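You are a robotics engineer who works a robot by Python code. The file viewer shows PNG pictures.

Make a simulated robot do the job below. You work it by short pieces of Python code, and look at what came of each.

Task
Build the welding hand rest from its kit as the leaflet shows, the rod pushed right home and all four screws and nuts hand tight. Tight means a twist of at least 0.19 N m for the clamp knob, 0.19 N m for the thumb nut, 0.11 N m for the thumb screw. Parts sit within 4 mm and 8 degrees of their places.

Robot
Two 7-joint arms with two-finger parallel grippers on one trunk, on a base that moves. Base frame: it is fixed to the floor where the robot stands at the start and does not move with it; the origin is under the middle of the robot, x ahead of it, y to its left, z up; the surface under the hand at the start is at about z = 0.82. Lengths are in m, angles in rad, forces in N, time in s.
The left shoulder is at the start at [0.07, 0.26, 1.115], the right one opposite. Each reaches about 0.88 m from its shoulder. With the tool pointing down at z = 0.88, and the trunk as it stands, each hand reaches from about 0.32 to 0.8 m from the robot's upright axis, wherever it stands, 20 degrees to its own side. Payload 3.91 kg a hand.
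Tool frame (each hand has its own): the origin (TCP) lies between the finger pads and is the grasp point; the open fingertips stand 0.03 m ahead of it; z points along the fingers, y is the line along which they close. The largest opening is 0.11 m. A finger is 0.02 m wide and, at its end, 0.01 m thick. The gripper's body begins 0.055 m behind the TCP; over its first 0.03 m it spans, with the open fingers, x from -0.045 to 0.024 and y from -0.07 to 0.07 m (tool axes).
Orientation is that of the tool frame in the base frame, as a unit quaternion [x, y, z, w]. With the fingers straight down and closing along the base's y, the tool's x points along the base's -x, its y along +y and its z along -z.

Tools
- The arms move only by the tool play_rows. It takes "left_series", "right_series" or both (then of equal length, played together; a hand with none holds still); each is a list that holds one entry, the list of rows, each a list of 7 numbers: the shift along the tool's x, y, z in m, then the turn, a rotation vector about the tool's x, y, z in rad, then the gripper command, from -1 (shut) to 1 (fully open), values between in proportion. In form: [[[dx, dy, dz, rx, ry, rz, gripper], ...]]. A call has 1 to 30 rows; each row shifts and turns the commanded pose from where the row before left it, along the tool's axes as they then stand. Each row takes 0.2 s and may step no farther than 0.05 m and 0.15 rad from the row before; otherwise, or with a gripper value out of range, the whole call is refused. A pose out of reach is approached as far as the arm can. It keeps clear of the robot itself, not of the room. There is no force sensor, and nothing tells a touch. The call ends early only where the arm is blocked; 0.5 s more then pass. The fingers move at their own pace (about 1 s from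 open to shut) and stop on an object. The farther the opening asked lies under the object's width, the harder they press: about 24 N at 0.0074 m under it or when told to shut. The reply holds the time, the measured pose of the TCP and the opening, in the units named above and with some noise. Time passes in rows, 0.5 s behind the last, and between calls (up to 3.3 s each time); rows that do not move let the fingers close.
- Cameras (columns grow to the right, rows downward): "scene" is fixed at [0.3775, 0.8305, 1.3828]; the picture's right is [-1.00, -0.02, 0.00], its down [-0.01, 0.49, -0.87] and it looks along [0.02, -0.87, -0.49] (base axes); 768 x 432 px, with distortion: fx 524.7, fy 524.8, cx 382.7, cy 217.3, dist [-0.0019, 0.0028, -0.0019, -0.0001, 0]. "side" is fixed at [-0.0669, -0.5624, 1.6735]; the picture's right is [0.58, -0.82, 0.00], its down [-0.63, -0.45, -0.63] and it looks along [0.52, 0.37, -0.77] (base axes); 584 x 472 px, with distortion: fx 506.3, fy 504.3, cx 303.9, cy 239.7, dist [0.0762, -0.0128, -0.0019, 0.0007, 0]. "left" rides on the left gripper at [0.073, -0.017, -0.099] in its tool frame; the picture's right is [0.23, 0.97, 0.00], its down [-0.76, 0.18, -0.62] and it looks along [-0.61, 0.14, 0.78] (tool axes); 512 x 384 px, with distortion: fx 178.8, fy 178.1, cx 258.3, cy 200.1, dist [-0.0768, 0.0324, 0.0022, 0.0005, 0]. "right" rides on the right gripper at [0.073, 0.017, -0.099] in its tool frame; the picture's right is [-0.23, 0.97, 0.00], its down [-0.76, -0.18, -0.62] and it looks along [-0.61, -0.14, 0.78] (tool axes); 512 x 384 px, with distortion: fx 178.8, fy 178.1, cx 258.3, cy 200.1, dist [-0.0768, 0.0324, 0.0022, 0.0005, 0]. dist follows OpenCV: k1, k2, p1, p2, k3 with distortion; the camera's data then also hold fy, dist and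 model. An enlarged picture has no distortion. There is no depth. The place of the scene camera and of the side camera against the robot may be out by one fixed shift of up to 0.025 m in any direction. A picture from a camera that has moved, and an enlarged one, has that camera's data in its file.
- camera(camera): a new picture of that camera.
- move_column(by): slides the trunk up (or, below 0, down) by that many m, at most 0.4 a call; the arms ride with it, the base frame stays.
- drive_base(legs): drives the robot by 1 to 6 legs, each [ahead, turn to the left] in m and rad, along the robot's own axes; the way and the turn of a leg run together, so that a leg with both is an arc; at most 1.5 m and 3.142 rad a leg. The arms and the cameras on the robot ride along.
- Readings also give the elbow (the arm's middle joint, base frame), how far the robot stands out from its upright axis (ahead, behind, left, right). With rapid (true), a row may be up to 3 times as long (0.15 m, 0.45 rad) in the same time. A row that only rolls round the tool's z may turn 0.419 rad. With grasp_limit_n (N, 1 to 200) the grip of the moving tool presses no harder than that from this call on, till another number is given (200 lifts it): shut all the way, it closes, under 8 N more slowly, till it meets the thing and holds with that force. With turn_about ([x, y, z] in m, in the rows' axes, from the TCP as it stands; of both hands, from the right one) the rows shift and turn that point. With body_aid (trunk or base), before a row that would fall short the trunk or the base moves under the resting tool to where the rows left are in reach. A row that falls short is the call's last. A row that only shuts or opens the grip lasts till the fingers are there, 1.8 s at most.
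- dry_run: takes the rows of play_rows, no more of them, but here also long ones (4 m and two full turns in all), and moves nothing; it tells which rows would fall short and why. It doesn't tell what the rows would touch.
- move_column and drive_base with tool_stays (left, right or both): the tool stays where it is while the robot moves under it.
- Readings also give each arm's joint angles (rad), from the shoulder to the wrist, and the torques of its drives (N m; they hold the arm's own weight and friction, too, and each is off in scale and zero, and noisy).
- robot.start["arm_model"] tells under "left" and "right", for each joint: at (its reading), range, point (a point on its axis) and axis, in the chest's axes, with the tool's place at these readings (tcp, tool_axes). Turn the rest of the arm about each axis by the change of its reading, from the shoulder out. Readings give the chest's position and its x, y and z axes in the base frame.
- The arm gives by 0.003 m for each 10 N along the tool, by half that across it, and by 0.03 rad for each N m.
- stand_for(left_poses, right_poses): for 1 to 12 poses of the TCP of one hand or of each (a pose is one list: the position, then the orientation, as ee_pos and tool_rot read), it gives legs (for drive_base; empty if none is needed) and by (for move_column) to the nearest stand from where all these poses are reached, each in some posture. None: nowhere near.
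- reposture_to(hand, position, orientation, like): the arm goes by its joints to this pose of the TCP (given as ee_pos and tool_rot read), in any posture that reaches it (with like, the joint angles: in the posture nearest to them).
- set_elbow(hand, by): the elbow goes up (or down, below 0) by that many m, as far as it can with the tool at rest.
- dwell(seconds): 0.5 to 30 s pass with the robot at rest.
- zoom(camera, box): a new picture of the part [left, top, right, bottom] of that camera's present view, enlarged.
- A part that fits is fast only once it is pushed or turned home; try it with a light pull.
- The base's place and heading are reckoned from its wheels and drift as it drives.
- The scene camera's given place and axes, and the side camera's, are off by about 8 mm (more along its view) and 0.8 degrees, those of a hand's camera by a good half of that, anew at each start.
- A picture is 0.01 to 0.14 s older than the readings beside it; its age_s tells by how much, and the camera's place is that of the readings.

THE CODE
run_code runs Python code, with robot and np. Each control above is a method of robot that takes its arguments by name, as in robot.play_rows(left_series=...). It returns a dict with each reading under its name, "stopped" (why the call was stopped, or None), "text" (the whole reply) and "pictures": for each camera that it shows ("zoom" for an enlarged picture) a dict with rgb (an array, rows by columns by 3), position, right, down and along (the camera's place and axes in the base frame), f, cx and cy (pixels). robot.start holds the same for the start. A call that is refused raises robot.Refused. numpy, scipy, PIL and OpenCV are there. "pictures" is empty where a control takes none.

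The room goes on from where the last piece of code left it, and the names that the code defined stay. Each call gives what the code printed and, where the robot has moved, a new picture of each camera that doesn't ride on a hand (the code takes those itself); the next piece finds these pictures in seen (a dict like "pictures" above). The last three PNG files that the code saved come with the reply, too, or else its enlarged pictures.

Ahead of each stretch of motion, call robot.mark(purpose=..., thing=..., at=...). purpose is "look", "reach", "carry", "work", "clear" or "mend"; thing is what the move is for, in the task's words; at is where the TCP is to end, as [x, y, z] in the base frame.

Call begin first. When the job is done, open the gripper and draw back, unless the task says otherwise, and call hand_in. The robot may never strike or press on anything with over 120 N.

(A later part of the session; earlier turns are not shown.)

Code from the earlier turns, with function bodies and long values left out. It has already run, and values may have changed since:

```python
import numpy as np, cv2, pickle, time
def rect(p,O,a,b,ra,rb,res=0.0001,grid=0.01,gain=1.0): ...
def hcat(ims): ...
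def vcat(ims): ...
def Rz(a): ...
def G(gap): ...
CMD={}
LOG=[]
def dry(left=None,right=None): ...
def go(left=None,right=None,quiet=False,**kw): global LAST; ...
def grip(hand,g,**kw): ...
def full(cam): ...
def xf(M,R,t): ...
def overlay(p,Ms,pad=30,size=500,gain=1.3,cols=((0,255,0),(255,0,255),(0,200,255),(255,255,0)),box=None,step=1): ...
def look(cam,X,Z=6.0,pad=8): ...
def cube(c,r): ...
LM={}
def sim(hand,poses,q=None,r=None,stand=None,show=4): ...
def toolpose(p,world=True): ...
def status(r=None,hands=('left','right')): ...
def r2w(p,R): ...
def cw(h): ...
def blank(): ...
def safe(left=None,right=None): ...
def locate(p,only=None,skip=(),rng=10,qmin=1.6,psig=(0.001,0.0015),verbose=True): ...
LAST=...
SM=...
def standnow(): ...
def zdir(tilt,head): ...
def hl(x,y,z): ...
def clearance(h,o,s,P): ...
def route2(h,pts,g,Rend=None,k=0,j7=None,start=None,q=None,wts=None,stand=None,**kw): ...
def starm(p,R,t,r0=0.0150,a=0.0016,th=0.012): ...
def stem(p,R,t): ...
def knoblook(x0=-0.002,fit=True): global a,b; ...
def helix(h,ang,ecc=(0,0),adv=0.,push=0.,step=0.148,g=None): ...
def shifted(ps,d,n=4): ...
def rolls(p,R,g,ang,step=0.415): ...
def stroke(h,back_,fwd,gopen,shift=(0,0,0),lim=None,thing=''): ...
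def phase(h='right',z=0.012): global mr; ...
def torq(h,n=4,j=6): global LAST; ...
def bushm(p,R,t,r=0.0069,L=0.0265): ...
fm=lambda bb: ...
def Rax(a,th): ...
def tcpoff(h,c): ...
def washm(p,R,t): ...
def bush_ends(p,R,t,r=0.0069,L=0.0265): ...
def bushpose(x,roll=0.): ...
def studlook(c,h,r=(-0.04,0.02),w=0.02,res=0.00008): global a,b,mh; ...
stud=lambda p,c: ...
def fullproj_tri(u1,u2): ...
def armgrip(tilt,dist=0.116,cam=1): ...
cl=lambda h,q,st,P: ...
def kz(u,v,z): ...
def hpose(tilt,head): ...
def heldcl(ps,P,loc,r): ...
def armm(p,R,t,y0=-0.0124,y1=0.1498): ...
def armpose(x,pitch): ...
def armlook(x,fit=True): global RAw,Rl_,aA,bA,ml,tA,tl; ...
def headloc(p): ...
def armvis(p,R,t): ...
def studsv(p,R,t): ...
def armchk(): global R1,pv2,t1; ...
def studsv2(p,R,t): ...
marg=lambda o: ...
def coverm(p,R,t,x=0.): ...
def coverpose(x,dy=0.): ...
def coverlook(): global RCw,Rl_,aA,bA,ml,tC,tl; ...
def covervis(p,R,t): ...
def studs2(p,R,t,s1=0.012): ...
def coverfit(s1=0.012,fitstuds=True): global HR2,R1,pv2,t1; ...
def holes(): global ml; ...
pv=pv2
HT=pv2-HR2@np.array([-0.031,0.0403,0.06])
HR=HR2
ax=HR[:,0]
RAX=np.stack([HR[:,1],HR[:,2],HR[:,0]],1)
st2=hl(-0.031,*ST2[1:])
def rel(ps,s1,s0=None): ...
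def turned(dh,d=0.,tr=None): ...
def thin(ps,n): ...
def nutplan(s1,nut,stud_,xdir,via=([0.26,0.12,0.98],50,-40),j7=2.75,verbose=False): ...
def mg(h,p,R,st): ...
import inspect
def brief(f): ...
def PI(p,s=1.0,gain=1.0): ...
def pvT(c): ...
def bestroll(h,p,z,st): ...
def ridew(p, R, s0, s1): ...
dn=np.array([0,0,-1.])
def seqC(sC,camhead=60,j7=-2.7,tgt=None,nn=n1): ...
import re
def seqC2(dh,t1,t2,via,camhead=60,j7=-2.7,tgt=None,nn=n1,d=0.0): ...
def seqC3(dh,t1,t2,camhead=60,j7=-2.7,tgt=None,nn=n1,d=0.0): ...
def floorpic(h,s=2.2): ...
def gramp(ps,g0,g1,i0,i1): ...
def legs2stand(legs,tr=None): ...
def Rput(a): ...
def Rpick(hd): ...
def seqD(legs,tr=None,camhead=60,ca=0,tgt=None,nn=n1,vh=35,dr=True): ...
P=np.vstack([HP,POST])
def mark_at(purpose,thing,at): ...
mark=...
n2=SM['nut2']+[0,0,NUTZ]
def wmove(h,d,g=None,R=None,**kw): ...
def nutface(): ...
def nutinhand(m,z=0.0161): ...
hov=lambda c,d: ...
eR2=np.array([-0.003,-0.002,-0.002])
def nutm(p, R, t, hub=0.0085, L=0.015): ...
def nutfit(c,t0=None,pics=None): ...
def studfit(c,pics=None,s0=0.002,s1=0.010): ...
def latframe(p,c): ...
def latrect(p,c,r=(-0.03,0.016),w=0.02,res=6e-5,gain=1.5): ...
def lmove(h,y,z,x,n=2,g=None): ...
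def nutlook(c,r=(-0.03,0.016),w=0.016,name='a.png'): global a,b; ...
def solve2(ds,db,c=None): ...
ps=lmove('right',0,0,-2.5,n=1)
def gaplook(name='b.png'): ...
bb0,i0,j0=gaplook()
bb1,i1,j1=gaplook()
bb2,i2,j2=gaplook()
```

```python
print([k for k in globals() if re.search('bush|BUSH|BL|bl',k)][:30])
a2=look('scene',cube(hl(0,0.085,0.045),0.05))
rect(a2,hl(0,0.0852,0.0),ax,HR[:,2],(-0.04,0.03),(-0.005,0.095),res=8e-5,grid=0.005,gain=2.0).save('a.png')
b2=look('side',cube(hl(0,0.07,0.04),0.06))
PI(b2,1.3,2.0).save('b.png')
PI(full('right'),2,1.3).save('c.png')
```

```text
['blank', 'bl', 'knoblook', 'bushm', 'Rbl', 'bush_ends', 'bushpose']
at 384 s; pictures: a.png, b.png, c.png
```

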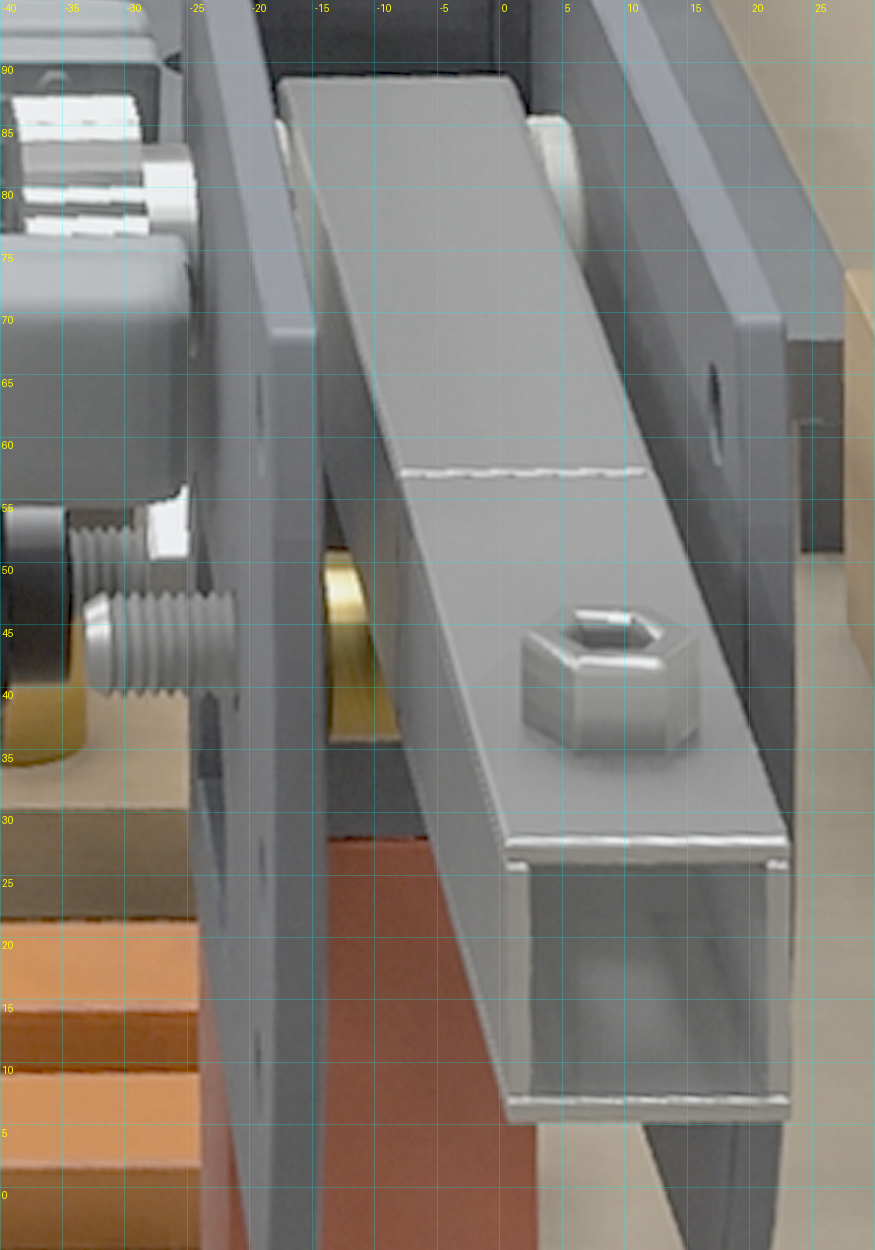

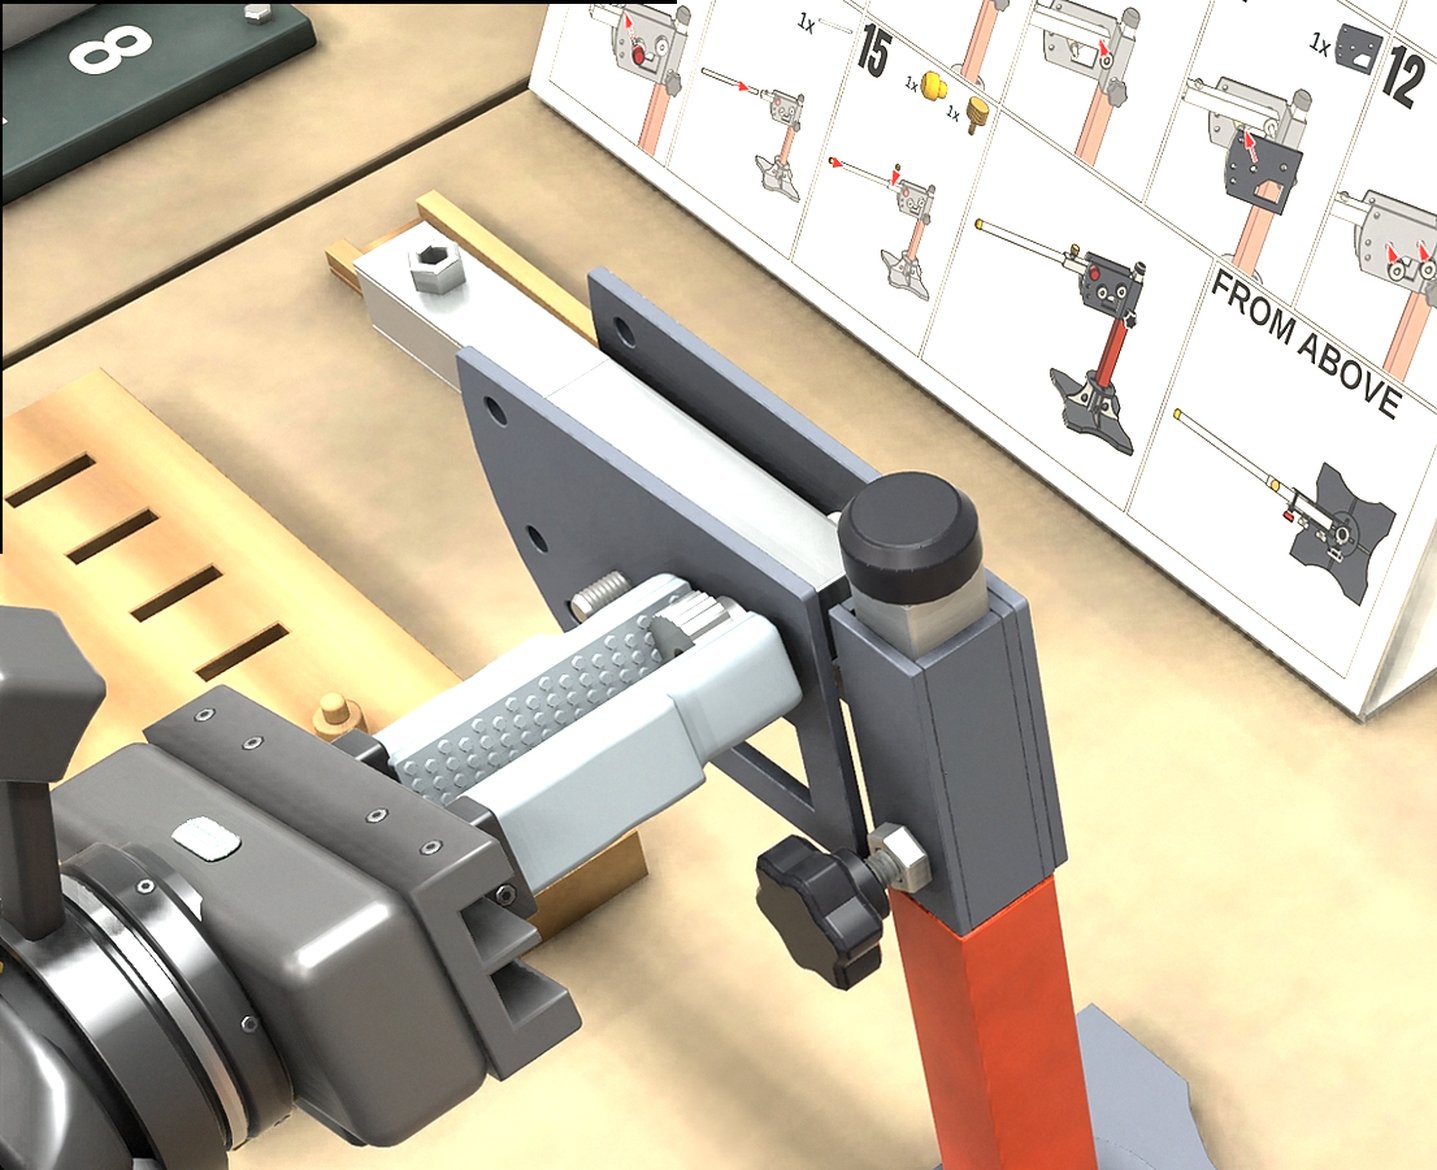

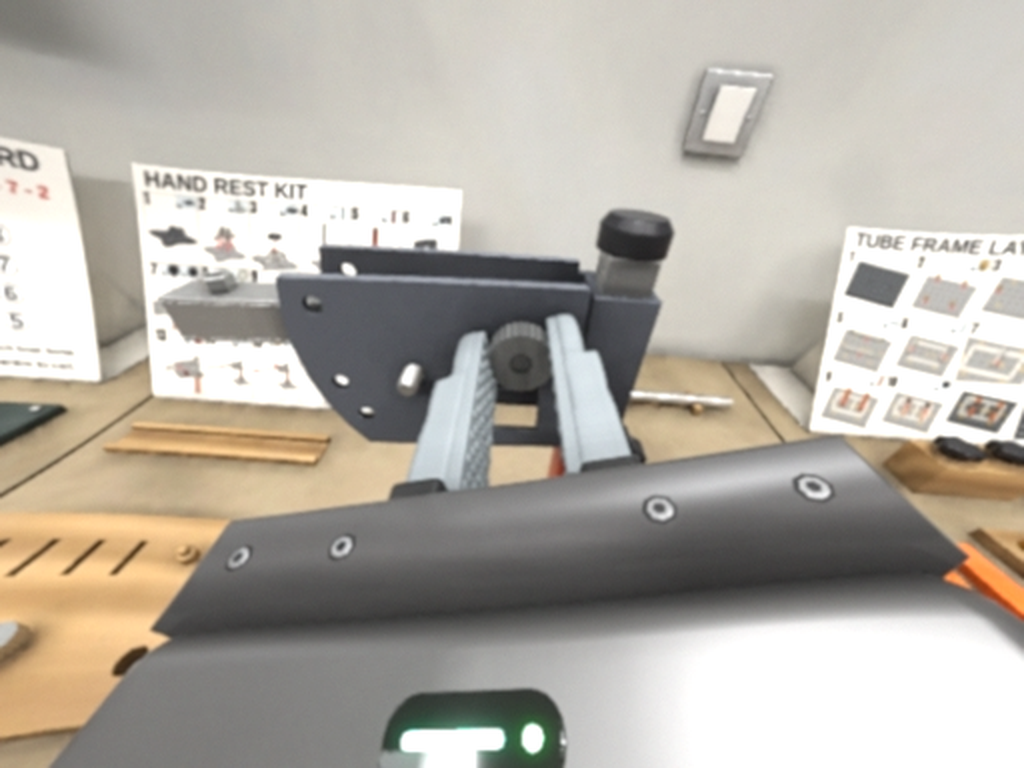

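```python
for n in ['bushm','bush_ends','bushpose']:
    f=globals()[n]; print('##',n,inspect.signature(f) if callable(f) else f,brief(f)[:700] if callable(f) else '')
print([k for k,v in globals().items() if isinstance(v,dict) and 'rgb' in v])
import os,glob
print(sorted(glob.glob('*.png'),key=os.path.getmtime)[-5:], len(glob.glob('*.png')))
for i in range(82,123):
    r_,c=LOG[i]
    pl=r2w(np.array(r_['left_ee_pos']),None)[0]
    print(i,round(r_['clock'],1),np.round(HR.T@(np.array(r_['left_ee_pos'])-HT)*1000,1),round(r_['left_finger_gap']*1000,1),end=' | ')
blank()
```

```text
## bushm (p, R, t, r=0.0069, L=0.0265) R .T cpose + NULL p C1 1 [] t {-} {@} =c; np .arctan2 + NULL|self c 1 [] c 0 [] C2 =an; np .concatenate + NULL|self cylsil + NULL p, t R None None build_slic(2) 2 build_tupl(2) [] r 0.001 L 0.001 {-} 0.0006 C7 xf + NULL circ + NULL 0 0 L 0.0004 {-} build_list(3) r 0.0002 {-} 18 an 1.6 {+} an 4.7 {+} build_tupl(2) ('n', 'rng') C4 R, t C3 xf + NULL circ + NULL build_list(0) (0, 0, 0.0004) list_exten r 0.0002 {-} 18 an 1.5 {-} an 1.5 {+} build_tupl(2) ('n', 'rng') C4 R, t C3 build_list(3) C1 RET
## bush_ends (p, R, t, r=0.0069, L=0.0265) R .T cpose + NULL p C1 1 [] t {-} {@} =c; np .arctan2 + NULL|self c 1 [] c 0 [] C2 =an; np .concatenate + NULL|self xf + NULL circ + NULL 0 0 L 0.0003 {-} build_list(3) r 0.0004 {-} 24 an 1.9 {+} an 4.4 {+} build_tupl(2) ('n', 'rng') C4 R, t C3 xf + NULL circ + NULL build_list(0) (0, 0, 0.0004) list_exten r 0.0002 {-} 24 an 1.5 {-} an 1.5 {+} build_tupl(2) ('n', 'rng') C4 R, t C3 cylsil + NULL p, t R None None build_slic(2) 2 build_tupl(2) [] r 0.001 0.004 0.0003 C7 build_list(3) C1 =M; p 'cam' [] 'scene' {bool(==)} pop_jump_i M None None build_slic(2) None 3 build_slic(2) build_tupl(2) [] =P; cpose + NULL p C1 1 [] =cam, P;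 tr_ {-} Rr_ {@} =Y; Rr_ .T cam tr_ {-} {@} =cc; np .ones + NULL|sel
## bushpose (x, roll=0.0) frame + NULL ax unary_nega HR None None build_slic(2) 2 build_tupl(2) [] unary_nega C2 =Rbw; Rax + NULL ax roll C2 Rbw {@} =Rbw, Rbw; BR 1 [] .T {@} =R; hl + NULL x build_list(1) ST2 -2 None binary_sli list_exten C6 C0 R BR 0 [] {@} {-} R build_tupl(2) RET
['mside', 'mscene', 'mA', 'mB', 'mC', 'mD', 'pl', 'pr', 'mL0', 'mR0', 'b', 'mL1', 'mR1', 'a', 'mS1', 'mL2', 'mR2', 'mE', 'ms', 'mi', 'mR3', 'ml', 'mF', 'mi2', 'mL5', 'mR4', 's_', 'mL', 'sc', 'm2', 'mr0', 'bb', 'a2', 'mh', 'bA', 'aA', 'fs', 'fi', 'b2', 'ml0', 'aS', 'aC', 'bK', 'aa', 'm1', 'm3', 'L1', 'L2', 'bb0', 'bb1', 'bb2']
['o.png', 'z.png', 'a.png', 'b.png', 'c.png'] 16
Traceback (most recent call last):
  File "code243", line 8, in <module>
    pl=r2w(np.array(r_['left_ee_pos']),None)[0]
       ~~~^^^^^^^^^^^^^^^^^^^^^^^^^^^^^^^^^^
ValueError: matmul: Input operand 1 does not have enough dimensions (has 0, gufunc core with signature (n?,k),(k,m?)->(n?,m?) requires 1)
at 384 s; pictures: none, as the robot has not moved
```

```python
pR,RR=cw('right'); g34=G(0.034); g36=G(0.036)
eR=np.array([-0.0033,-0.005,-0.002])
def ton2(camhead,k,via=(0.262,0.15,1.03),vz=(62,40)):
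    pre=[(CMD['right'][0],CMD['right'][1],g36)]
    ps=route2('right',[(pR-ax*0.04,ax,0.025),(np.array(via),zdir(*vz),0.08),(n2+[0,0,0.045]-eR,dn,0.02),(n2+[0,0,0.024]-eR,dn,0)],g36,Rend=Rpick(camhead),k=k,wts=[0,1,1,0],start=(pR,RR,g36))
    return pre+ps
for ch,k in [(-60,0),(-60,-1),(-90,0),(60,0),(60,-1)]:
    ps=ton2(ch,k); o=sim('right',ps,show=0)
    print(ch,k,len(ps),np.round(o[-1,:8],2),'maxerr %.1f'%o[:,7].max(),'clear',clearance('right',o,standnow(),P).min(),dry(right=thin(ps,28))[:200])
blank()
```

```text
-60 0 25 [ 1.21 -0.27  1.54  0.48  1.23 -0.1   3.    0.  ] maxerr 499.1 clear 21.0 right hand would fall short: row 8, 9, 10, 11, 12, 16, 17, 18, 19, 20, 21, 22 (row 8: joint 7 at its end (1 is at the shoulder); short by 0.023 m and 0.122 rad; another posture of the arm reaches the 
-60 -1 41 [ 1.17  0.12 -1.32  0.41 -1.27 -0.33  0.23  0.  ] maxerr 0.0 clear 54.0 every row is in reach
-90 0 27 [ 1.43 -0.25  2.43  0.84  0.75  0.42  2.87  0.  ] maxerr 471.1 clear 34.0 right hand would fall short: row 8, 9, 10, 11, 12, 13, 19, 20, 21, 22, 23, 24, 25, 26 (row 8: joint 7 at its end (1 is at the shoulder); short by 0.015 m and 0.087 rad; another posture of the arm reac
60 0 20 [ 0.67 -0.03 -0.01  0.95 -0.31 -1.63  3.    0.  ] maxerr 3.0 clear 56.0 right hand would fall short: row 8, 9, 10 (row 8: joint 7 at its end (1 is at the shoulder); short by 0.018 m and 0.07 rad; another posture of the arm reaches the last pose; with body_aid the robot lo
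60 -1 56 [ 1.2   0.12 -1.5   0.46 -1.25 -0.18 -1.76  0.  ] maxerr 0.0 clear 29.0 every row is in reach
at 384 s; pictures: scene, side, z.png
```

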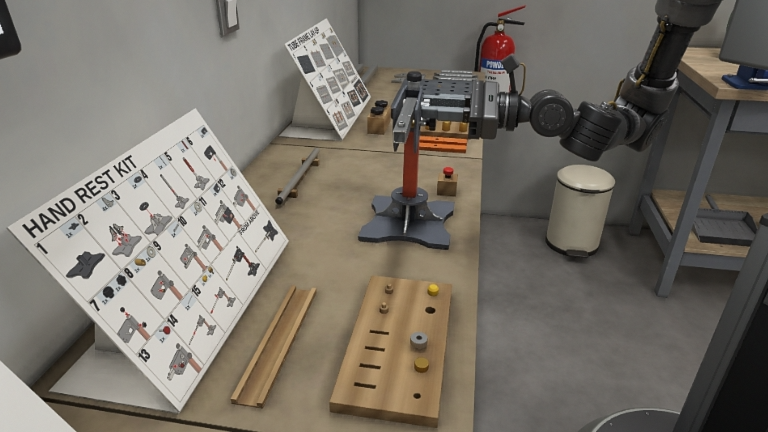

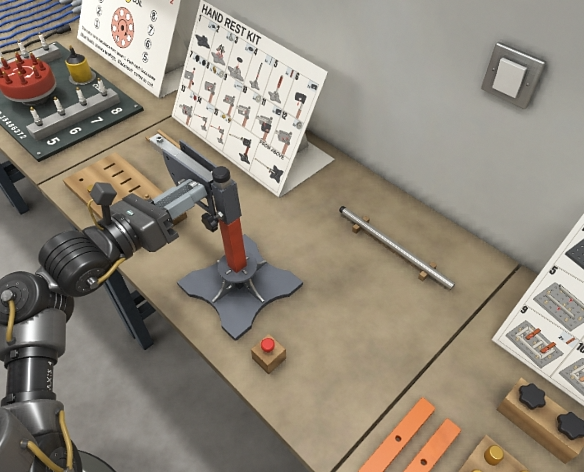

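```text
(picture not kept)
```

```python
def fromn2(Rp,q,ca=-45,k=0,d=0.016,st=None):
    st=(n2-eR,Rp,-1.0) if st is None else st
    return route2('right',[(st[0]+[0,0,0.025],dn,0.015),(np.array([0.262,0.165,1.02]),zdir(62,40),0.08),(hov(st2,0.05)-eR2,ax,0.03),(hov(st2,d)-eR2,ax,0)],-1.0,Rend=Rput(ca),k=k,wts=[0,1,1,0],start=st)
for ch,k in [(-120,-1),(-120,0),(-100,-1)]:
    ps=ton2(ch,k); o=sim('right',ps,show=0)
    print(ch,k,len(ps),np.round(o[-1,:8],2),'maxerr %.1f'%o[:,7].max(),'clear',clearance('right',o,standnow(),P).min(),'J7max %.2f'%o[:,6].max(),dry(right=thin(ps,28))[:100])
    if o[:,7].max()<1:
        for k2 in (0,-1):
            pb=fromn2(Rpick(ch),None,k=k2); ob=sim('right',pb,q=o[-1,:7],show=0)
            print('    back',k2,len(pb),np.round(ob[-1,:8],2),'maxerr %.1f'%ob[:,7].max(),'clear',clearance('right',ob,standnow(),P).min(),dry(right=thin(ps,14)+thin(pb,15))[:100])
blank()
```

```text
-120 -1 35 [ 1.15  0.13 -1.19  0.4  -1.27 -0.44  1.22  0.  ] maxerr 0.0 clear 59.0 J7max 2.67 every row is in reach
    back 0 24 [-0.12  0.42 -0.57  2.15  1.44 -0.32 -2.56  0.  ] maxerr 0.0 clear 56.0 every row is in reach
    back -1 66 [-0.19 -0.32  0.35  2.18  0.32 -0.22 -2.68  0.  ] maxerr 734.5 clear 53.0 right hand would fall short: row 22, 23, 24, 25, 26, 27, 28, 29 (row 22: joint 3, 7 at its end (1 is
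-120 0 31 [ 1.53 -0.26  2.56  1.13  0.59  0.26  3.   53.19] maxerr 428.1 clear 10.0 J7max 3.00 right hand would fall short: row 6, 7, 8, 9, 10, 11, 12, 13, 14, 15, 16, 17, 18, 19, 20, 21, 22, 23,
-100 -1 37 [ 1.15  0.12 -1.23  0.4  -1.27 -0.41  0.89  0.  ] maxerr 0.0 clear 59.0 J7max 2.67 every row is in reach
    back 0 22 [-0.12  0.42 -0.57  2.15  1.44 -0.32 -2.56  0.  ] maxerr 0.0 clear 56.0 every row is in reach
    back -1 63 [  1.98  -0.4   -2.56   2.51  -1.46   0.1   -3.   252.13] maxerr 587.2 clear -21.0 right hand would fall short: row 21, 22, 23, 24, 25, 26, 27, 28, 29 (row 21: joint 3, 7 at its end (
at 384 s; pictures: scene, side, z.png
```

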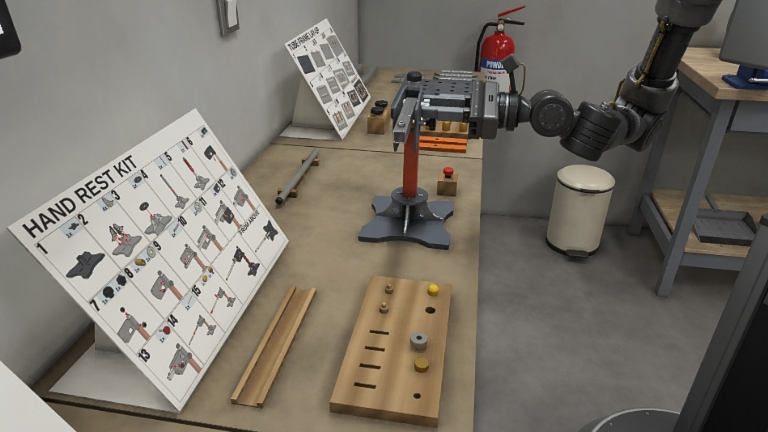

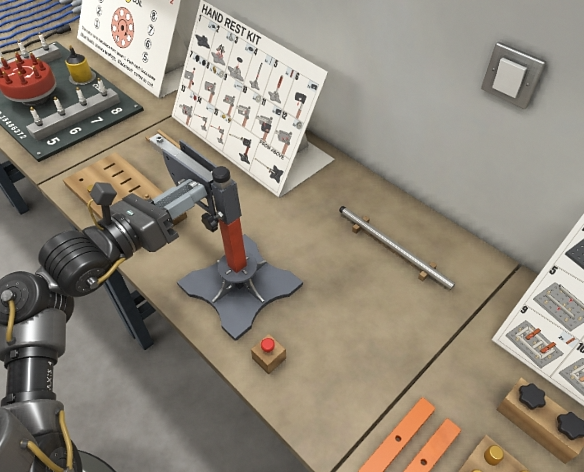

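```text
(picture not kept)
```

```python
CH=-135
ps=route2('right',[(pR-ax*0.035,ax,0.025),(np.array([0.262,0.15,1.03]),zdir(62,40),0.08),(n2+[0,0,0.04]-eR,dn,0.02),(n2+[0,0,0.024]-eR,dn,0)],g36,Rend=Rpick(CH),k=-1,wts=[0,1,1,0],start=(pR,RR,g36),wmax=0.147,vmax=0.048)
o=sim('right',ps,show=0); print(len(ps),np.round(o[-1,:8],2),clearance('right',o,standnow(),P).min())
print(np.round([RAX.T@(r2w(p,R)[0]-pR)*1000 for p,R,g in ps[:5]],1))
pb=fromn2(Rpick(CH),None,k=0); txt=dry(right=thin(ps,14)+thin(pb,15)); print(len(pb),txt); assert txt.startswith('every')
mark('clear','thumb nut',CMD['right'][0]); grip('right',g36)
mark('reach','thumb nut',ps[-1][0]); r=go(right=ps)
m2=look('right',np.vstack([cube(SM['nut2'],0.02),cube(SM['tscrew'],0.012)]),Z=4.0)
d=locate(m2,only=['nut2','tscrew'],rng=25,psig=(0.003,0.0015))
t,R=toolpose(m2); print('tool-n2',np.round((t-n2)*1000,1),'tilt',np.round(R[:,2]*1000,1))
overlay(m2,[xf(LM[n][1],np.eye(3),LM[n][0]) for n in ['nut2','tscrew']],size=700,pad=80).save('a.png')
```

```text
30 [ 1.14  0.13 -1.15  0.4  -1.28 -0.47  1.46  0.  ] 57.0
[[  0.   -0.  -11.9]
 [  5.7  -1.5 -35.1]
 [ 22.1  -5.7 -38.5]
 [ 39.4 -10.2 -41.3]
 [ 56.8 -14.7 -44.1]]
25 every row is in reach
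right p [ 0.2944 -0.1003  1.0866] err mm [-1.5 -5.  -3.5] mrad [ 0.6 -1.9  8.9] read err [-3.6 -5.6 -1.6] gap 0.0357 q [-0.29, 0.29, -0.14, 2.22, 1.01, -0.37, 2.7]
clock 385.4 chest z 1.3787 stopped None
right p [0.3452 0.2358 0.8947] err mm [-3.3 -4.5 -3.1] mrad [ 2.4 -5.6  7.5] read err [-3.2 -4.9 -1.5] gap 0.0357 q [1.14, 0.17, -1.28, 0.51, -1.28, -0.38, 1.58]
clock 391.8 chest z 1.3786 stopped None
locate dp [ 0.5 -0.6  0.  -0.  -0.  -0. ] {'nut2': 0.0}
tool-n2 [ 0.5 -0.2 23. ] tilt [    5.6     2.5 -1000. ]
at 392 s; pictures: scene, side, a.png
```

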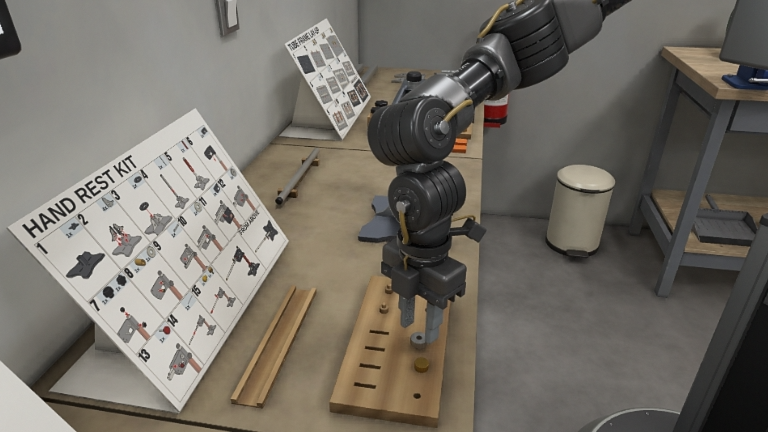

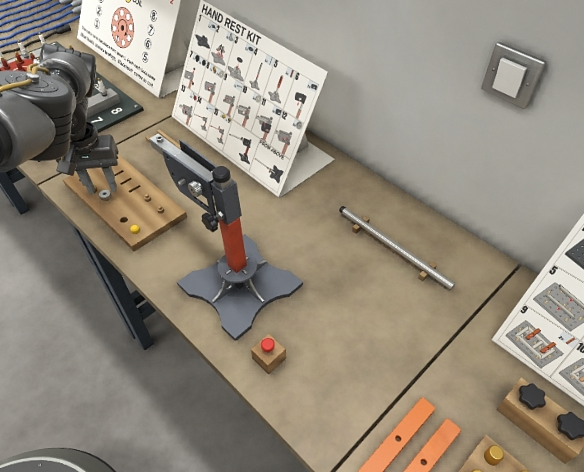

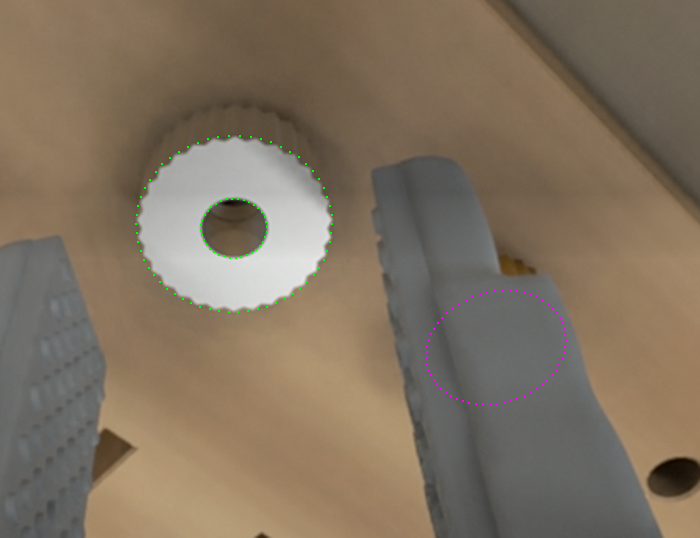

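```python
n2b=SM['nut2']+[0,0,0.018]
ps=wmove('right',n2b-t,vmax=0.015); safe(right=ps)
mark('reach','thumb nut',ps[-1][0]); r=go(right=ps)
m2=look('right',cube(SM['nut2'],0.02),Z=5.0)
d=locate(m2,only=['nut2'],rng=25,psig=(0.002,0.0015))
t,R=toolpose(m2); e=R.T@(SM['nut2']-t); print('nut in tool',np.round(e*1000,1))
assert abs(e[0])<0.0015 and abs(e[1])<0.002 and abs(e[2]-0.018)<0.0015
r=grip('right',-1.0,grasp_limit_n=14)
m3=look('right',cube(SM['nut2'],0.02),Z=6.0)
e1,s=nutinhand(m3,e[2]); print(np.round(e1*1000,2),s)
t,R=toolpose(m3)
overlay(m3,[xf(nutface(),R,t+R@e1)],size=600,pad=100).save('a.png')
```

```text
right p [0.3468 0.2362 0.8746] err mm [-1.2 -4.4 -1.6] mrad [ 2.2 -5.2  8.4] read err [-2.3 -5.7 -1. ] gap 0.0357 q [1.13, 0.12, -1.3, 0.38, -1.22, -0.34, 1.49]
clock 392.8 chest z 1.3786 stopped None
locate dp [-0.6 -0.7 -0.6 -0.1  0.1 -0. ] {'nut2': 0.0}
nut in tool [ 0.9  0.7 18.8]
right p [0.3453 0.2368 0.8753] err mm [-2.8 -3.8 -0.9] mrad [ 4.2 -5.8  8.4] read err [-2.8 -4.3 -1.6] gap 0.0237 q [1.13, 0.11, -1.3, 0.37, -1.22, -0.34, 1.48]
clock 393.8 chest z 1.3786 stopped None
[ 0.99  0.12 18.85] 1.150007028498085
at 394 s; pictures: scene, side, a.png
```

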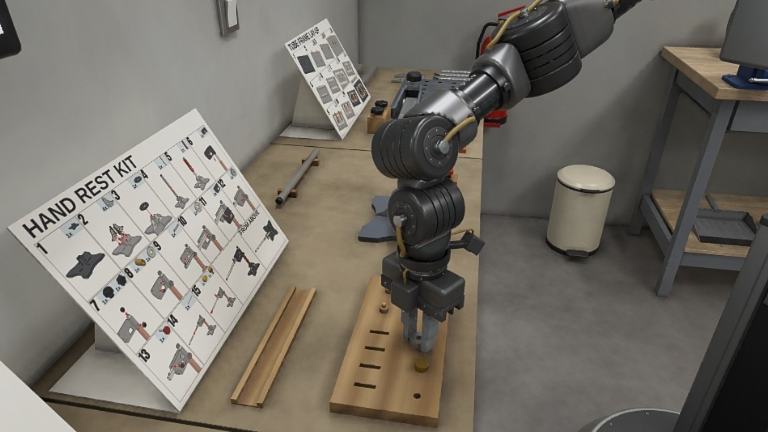

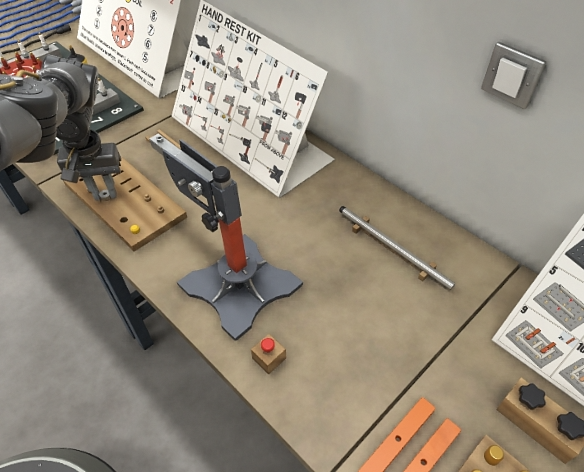

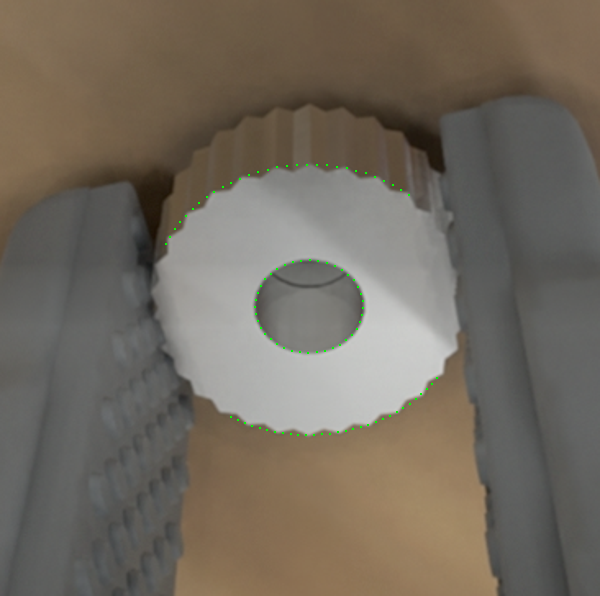

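```python
pR,RR=cw('right')
Rq=Rput(-45)
cor=-eR2+RAX@np.array([0.0037,0.0007,0])-Rq@np.array([e1[0]-0.0002,e1[1]+0.0001,0])
psC=route2('right',[(pR+[0,0,0.025],dn,0.015),(np.array([0.262,0.165,1.02]),zdir(62,40),0.08),(hov(st2,0.05)+cor,ax,0.03),(hov(st2,0.015)+cor,ax,0)],-1.0,Rend=Rq,k=0,wts=[0,1,1,0])
o=sim('right',psC,show=0); c_=clearance('right',o,standnow(),P); print(len(psC),c_,np.round(o[-1,:8],2),o[:,7].max())
print([int(1000*np.linalg.norm(P-(r2w(p,R)[0]+r2w(p,R)[1][:,2]*0.025),axis=1).min()) for p,R,g in psC])
txt=dry(right=thin(psC,25)+thin(rolls(psC[-1][0],psC[-1][1],-1.0,5.3),5)); print(txt)
assert txt.startswith('every') and c_.min()>40
mark('carry','thumb nut',psC[-1][0]); r=go(right=psC)
nutlook(st2,r=(-0.032,0.014),w=0.018)
```

```text
25 [102.  89.  80.  80.  79.  68.  63.  61.  63.  71.  78.  76.  67. 107. 109. 114. 122. 126. 128. 126. 122. 115. 101.  84.  76.] [-0.11  0.41 -0.57  2.14  1.44 -0.31 -2.57  0.  ] 0.00033391157855356627
[294, 278, 266, 254, 241, 229, 218, 206, 196, 186, 176, 164, 148, 131, 117, 104, 95, 90, 85, 81, 66, 56, 42, 25, 18]
every row is in reach
right p [ 0.2815 -0.0518  1.0704] err mm [-3.6 -4.7 -2.3] mrad [ 7.5 -5.1  5.4] read err [-2.7 -5.5 -3.3] gap 0.0236 q [-0.21, 0.26, -0.34, 2.16, 1.17, -0.28, -2.57]
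clock 399.7 chest z 1.3773 stopped None
at 400 s; pictures: scene, side, a.png
```

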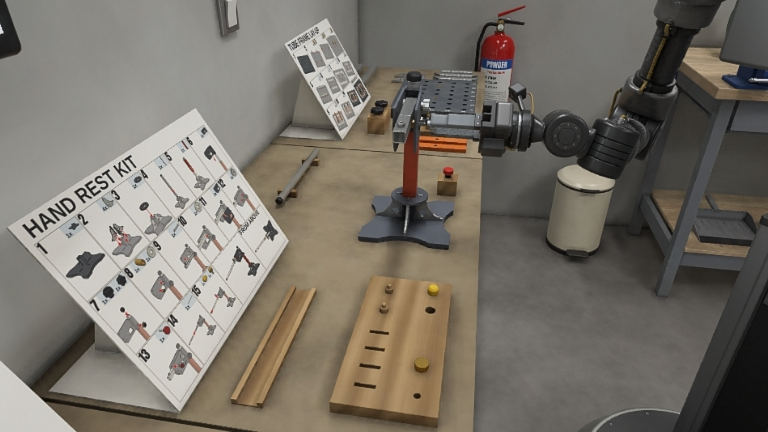

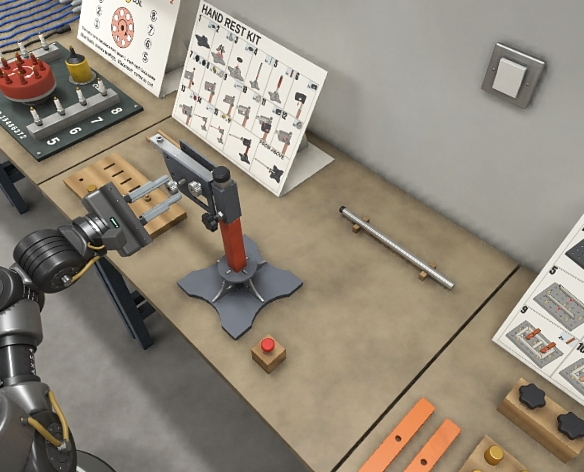

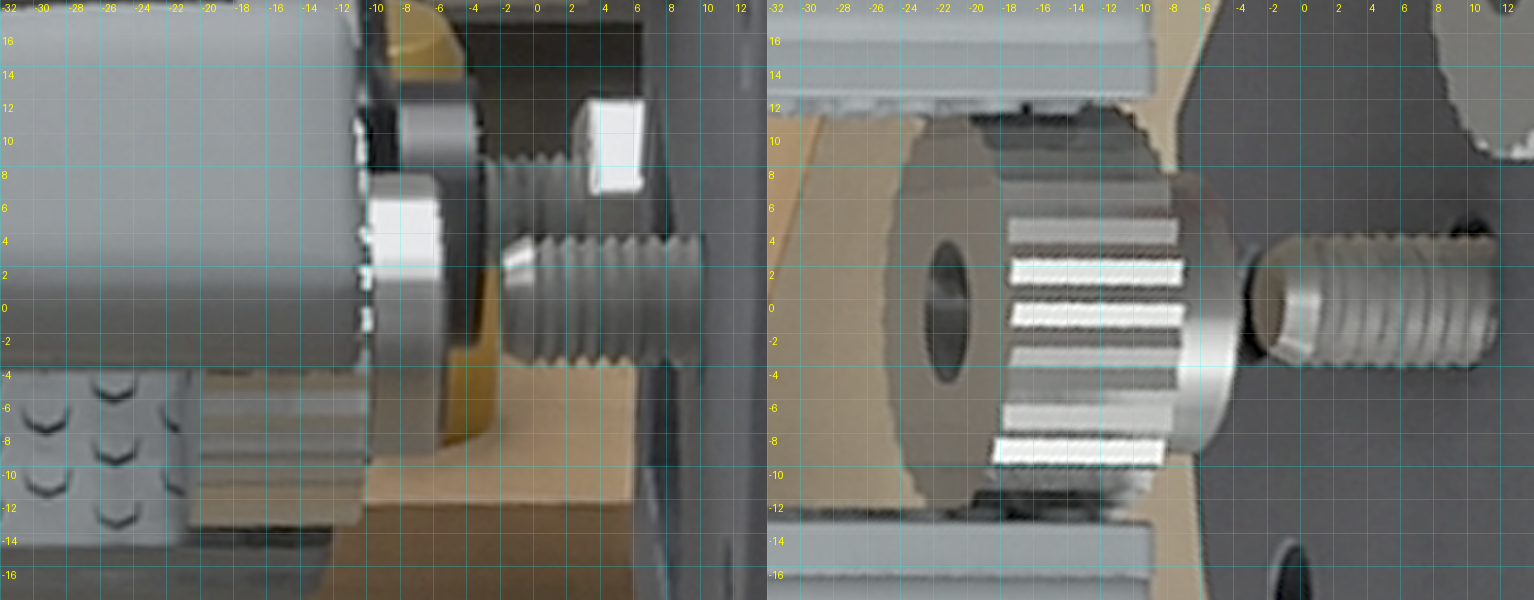

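```python
print(solve2(-0.8,-0.72,st2))
ps=lmove('right',-1.4,0.35,1.0,n=1)
ps+=shifted([ps[-1]]*4,ax*0.0068,4)
mark('carry','thumb nut',ps[-1][0]); r=go(right=ps)
nutlook(st2,r=(-0.024,0.022),w=0.018)
```

```text
[ 1.35 -0.35]
right p [ 0.2914 -0.0547  1.0707] err mm [-1.1 -4.8 -2.4] mrad [ 7.4 -7.6  5.8] read err [-1.2 -3.9 -2.1] gap 0.0236 q [-0.2, 0.27, -0.32, 2.14, 1.16, -0.29, -2.55]
clock 401.1 chest z 1.3773 stopped None
at 401 s; pictures: scene, side, a.png
```

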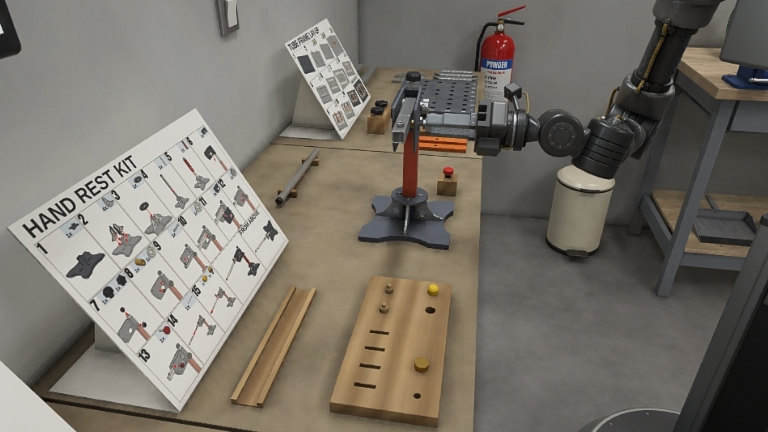

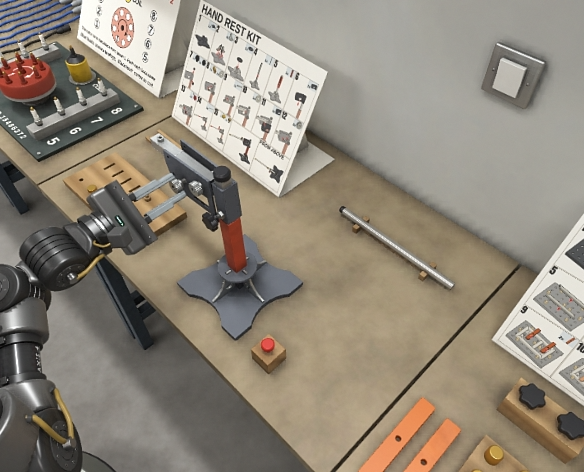

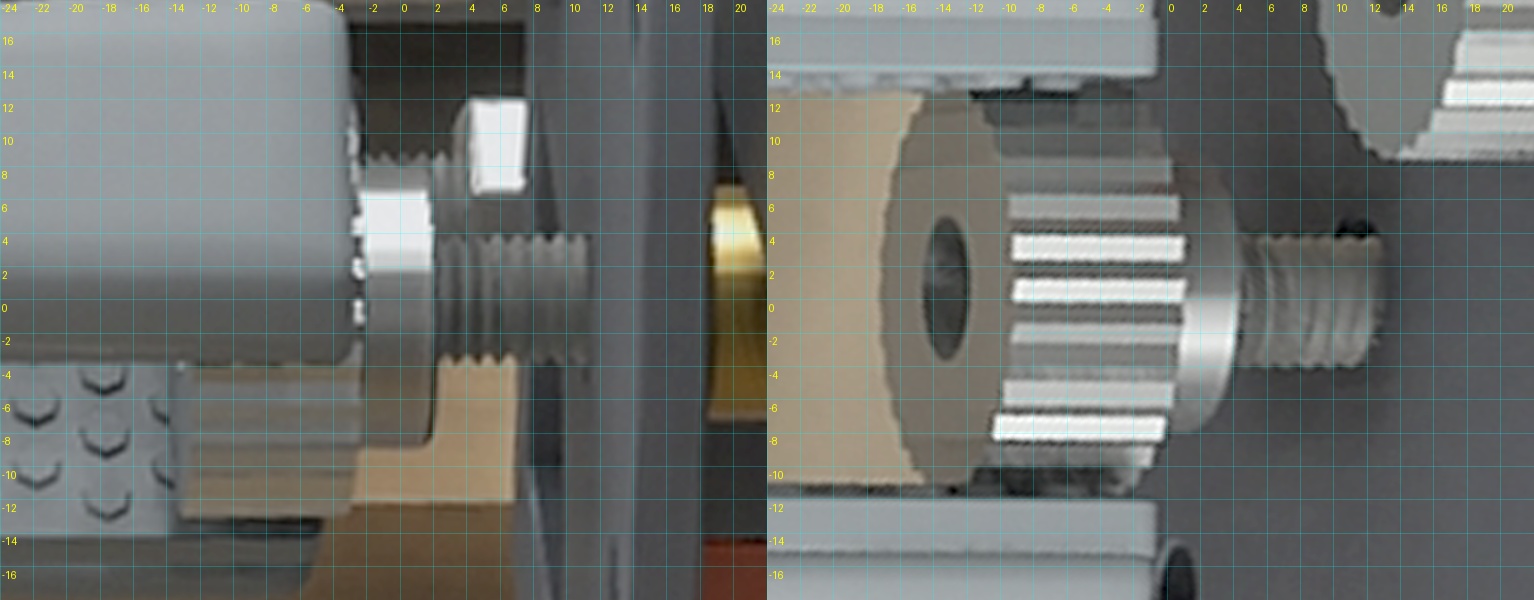

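```python
ps=lmove('right',0.5,0.6,0.5,n=1)
ps+=shifted([ps[-1]]*3,ax*0.0035,3)
mark('carry','thumb nut',ps[-1][0]); r=go(right=ps)
nutlook(st2,r=(-0.024,0.022),w=0.018)
```

```text
right p [ 0.2961 -0.0545  1.0692] err mm [-0.5 -4.3 -4.4] mrad [ 8.6 -5.5  4.8] read err [-1.6 -5.5 -3.5] gap 0.0236 q [-0.19, 0.27, -0.32, 2.14, 1.16, -0.3, -2.54]
clock 402.1 chest z 1.3773 stopped None
at 402 s; pictures: scene, side, a.png
```

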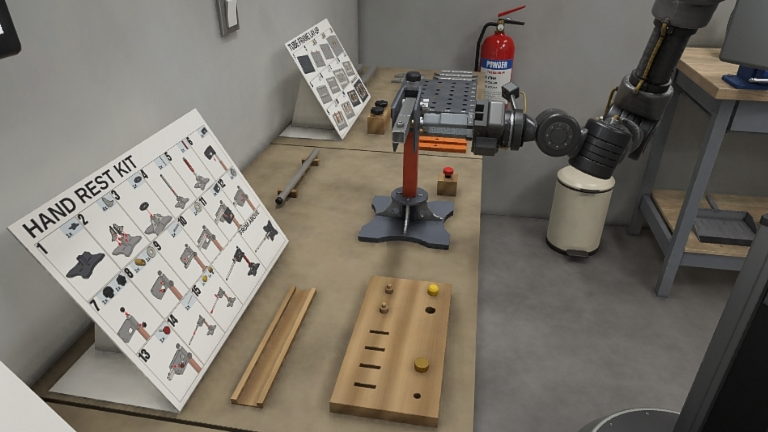

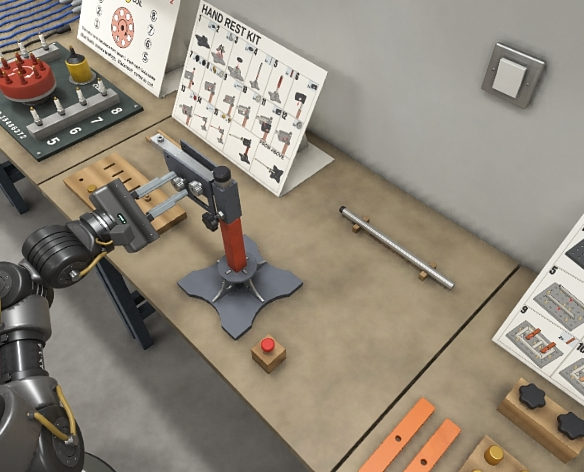

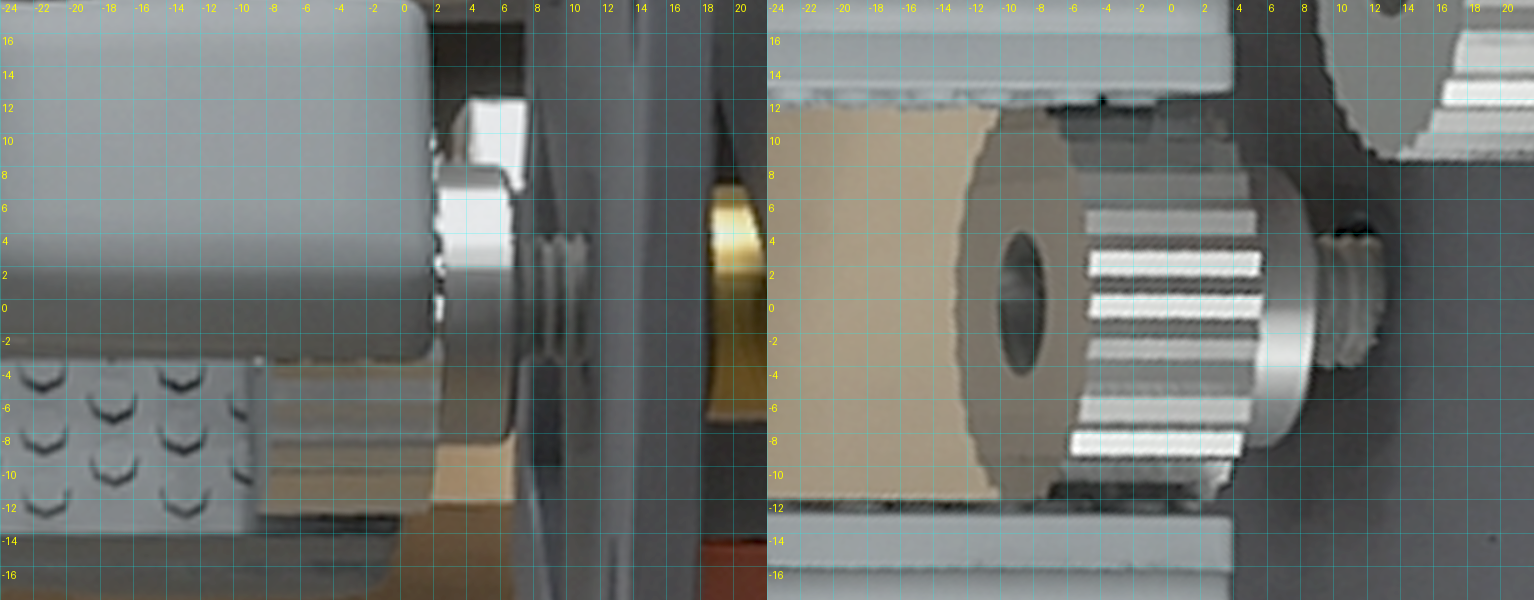

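```python
ps=lmove('right',0,0.1,5.2,n=3)
mark('work','thumb nut',ps[-1][0]); r=go(right=ps,grasp_limit_n=12)
nutlook(st2,r=(-0.02,0.026),w=0.018,name='b.png')
def rollabout(h,ang,ecc):
    global LAST
    p,R,g=CMD[h]; n=int(np.ceil(abs(ang)/0.415)); e=np.array([ecc[0],ecc[1],0.0])
    rows=[[0,0,0,0,0,ang/n,g]]*n
    r=robot.play_rows(**{h+'_series':[rows]},turn_about=e.tolist())
    LAST=r; R2=R@Rz(ang); CMD[h]=[p+R@e-R2@e,R2,g]; LOG.append((r,{k:list(CMD[k]) for k in CMD}))
    status(r,(h,)); return r
print(dry(right=rolls(*CMD['right'][:2],-1.0,5.24)))
try: r=rollabout('right',5.24,e1[:2]); print(np.round(r['right_joint torques'],2))
except robot.Refused as ex: print('refused',ex)
nutlook(st2,r=(-0.02,0.026),w=0.018)
```

```text
right p [ 0.2985 -0.056   1.0689] err mm [-3.2 -4.9 -4.8] mrad [ 7.8 -3.1  6.6] read err [-3.2 -5.8 -2.1] gap 0.0236 q [-0.18, 0.28, -0.31, 2.13, 1.15, -0.31, -2.54]
clock 403.0 chest z 1.3773 stopped None
every row is in reach
right p [ 0.3005 -0.0573  1.0691] err mm [-1.1 -5.3 -4.3] mrad [ 6.7 -1.8  4.4] read err [-1.7 -5.  -3.5] gap 0.0227 q [-0.22, 0.08, -0.06, 2.14, 0.85, -0.28, 2.67]
clock 406.1 chest z 1.3776 stopped None
[ 7.87  3.68  1.72  7.18 -0.24  2.35  0.15]
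at 406 s; pictures: scene, side, b.png, a.png
```

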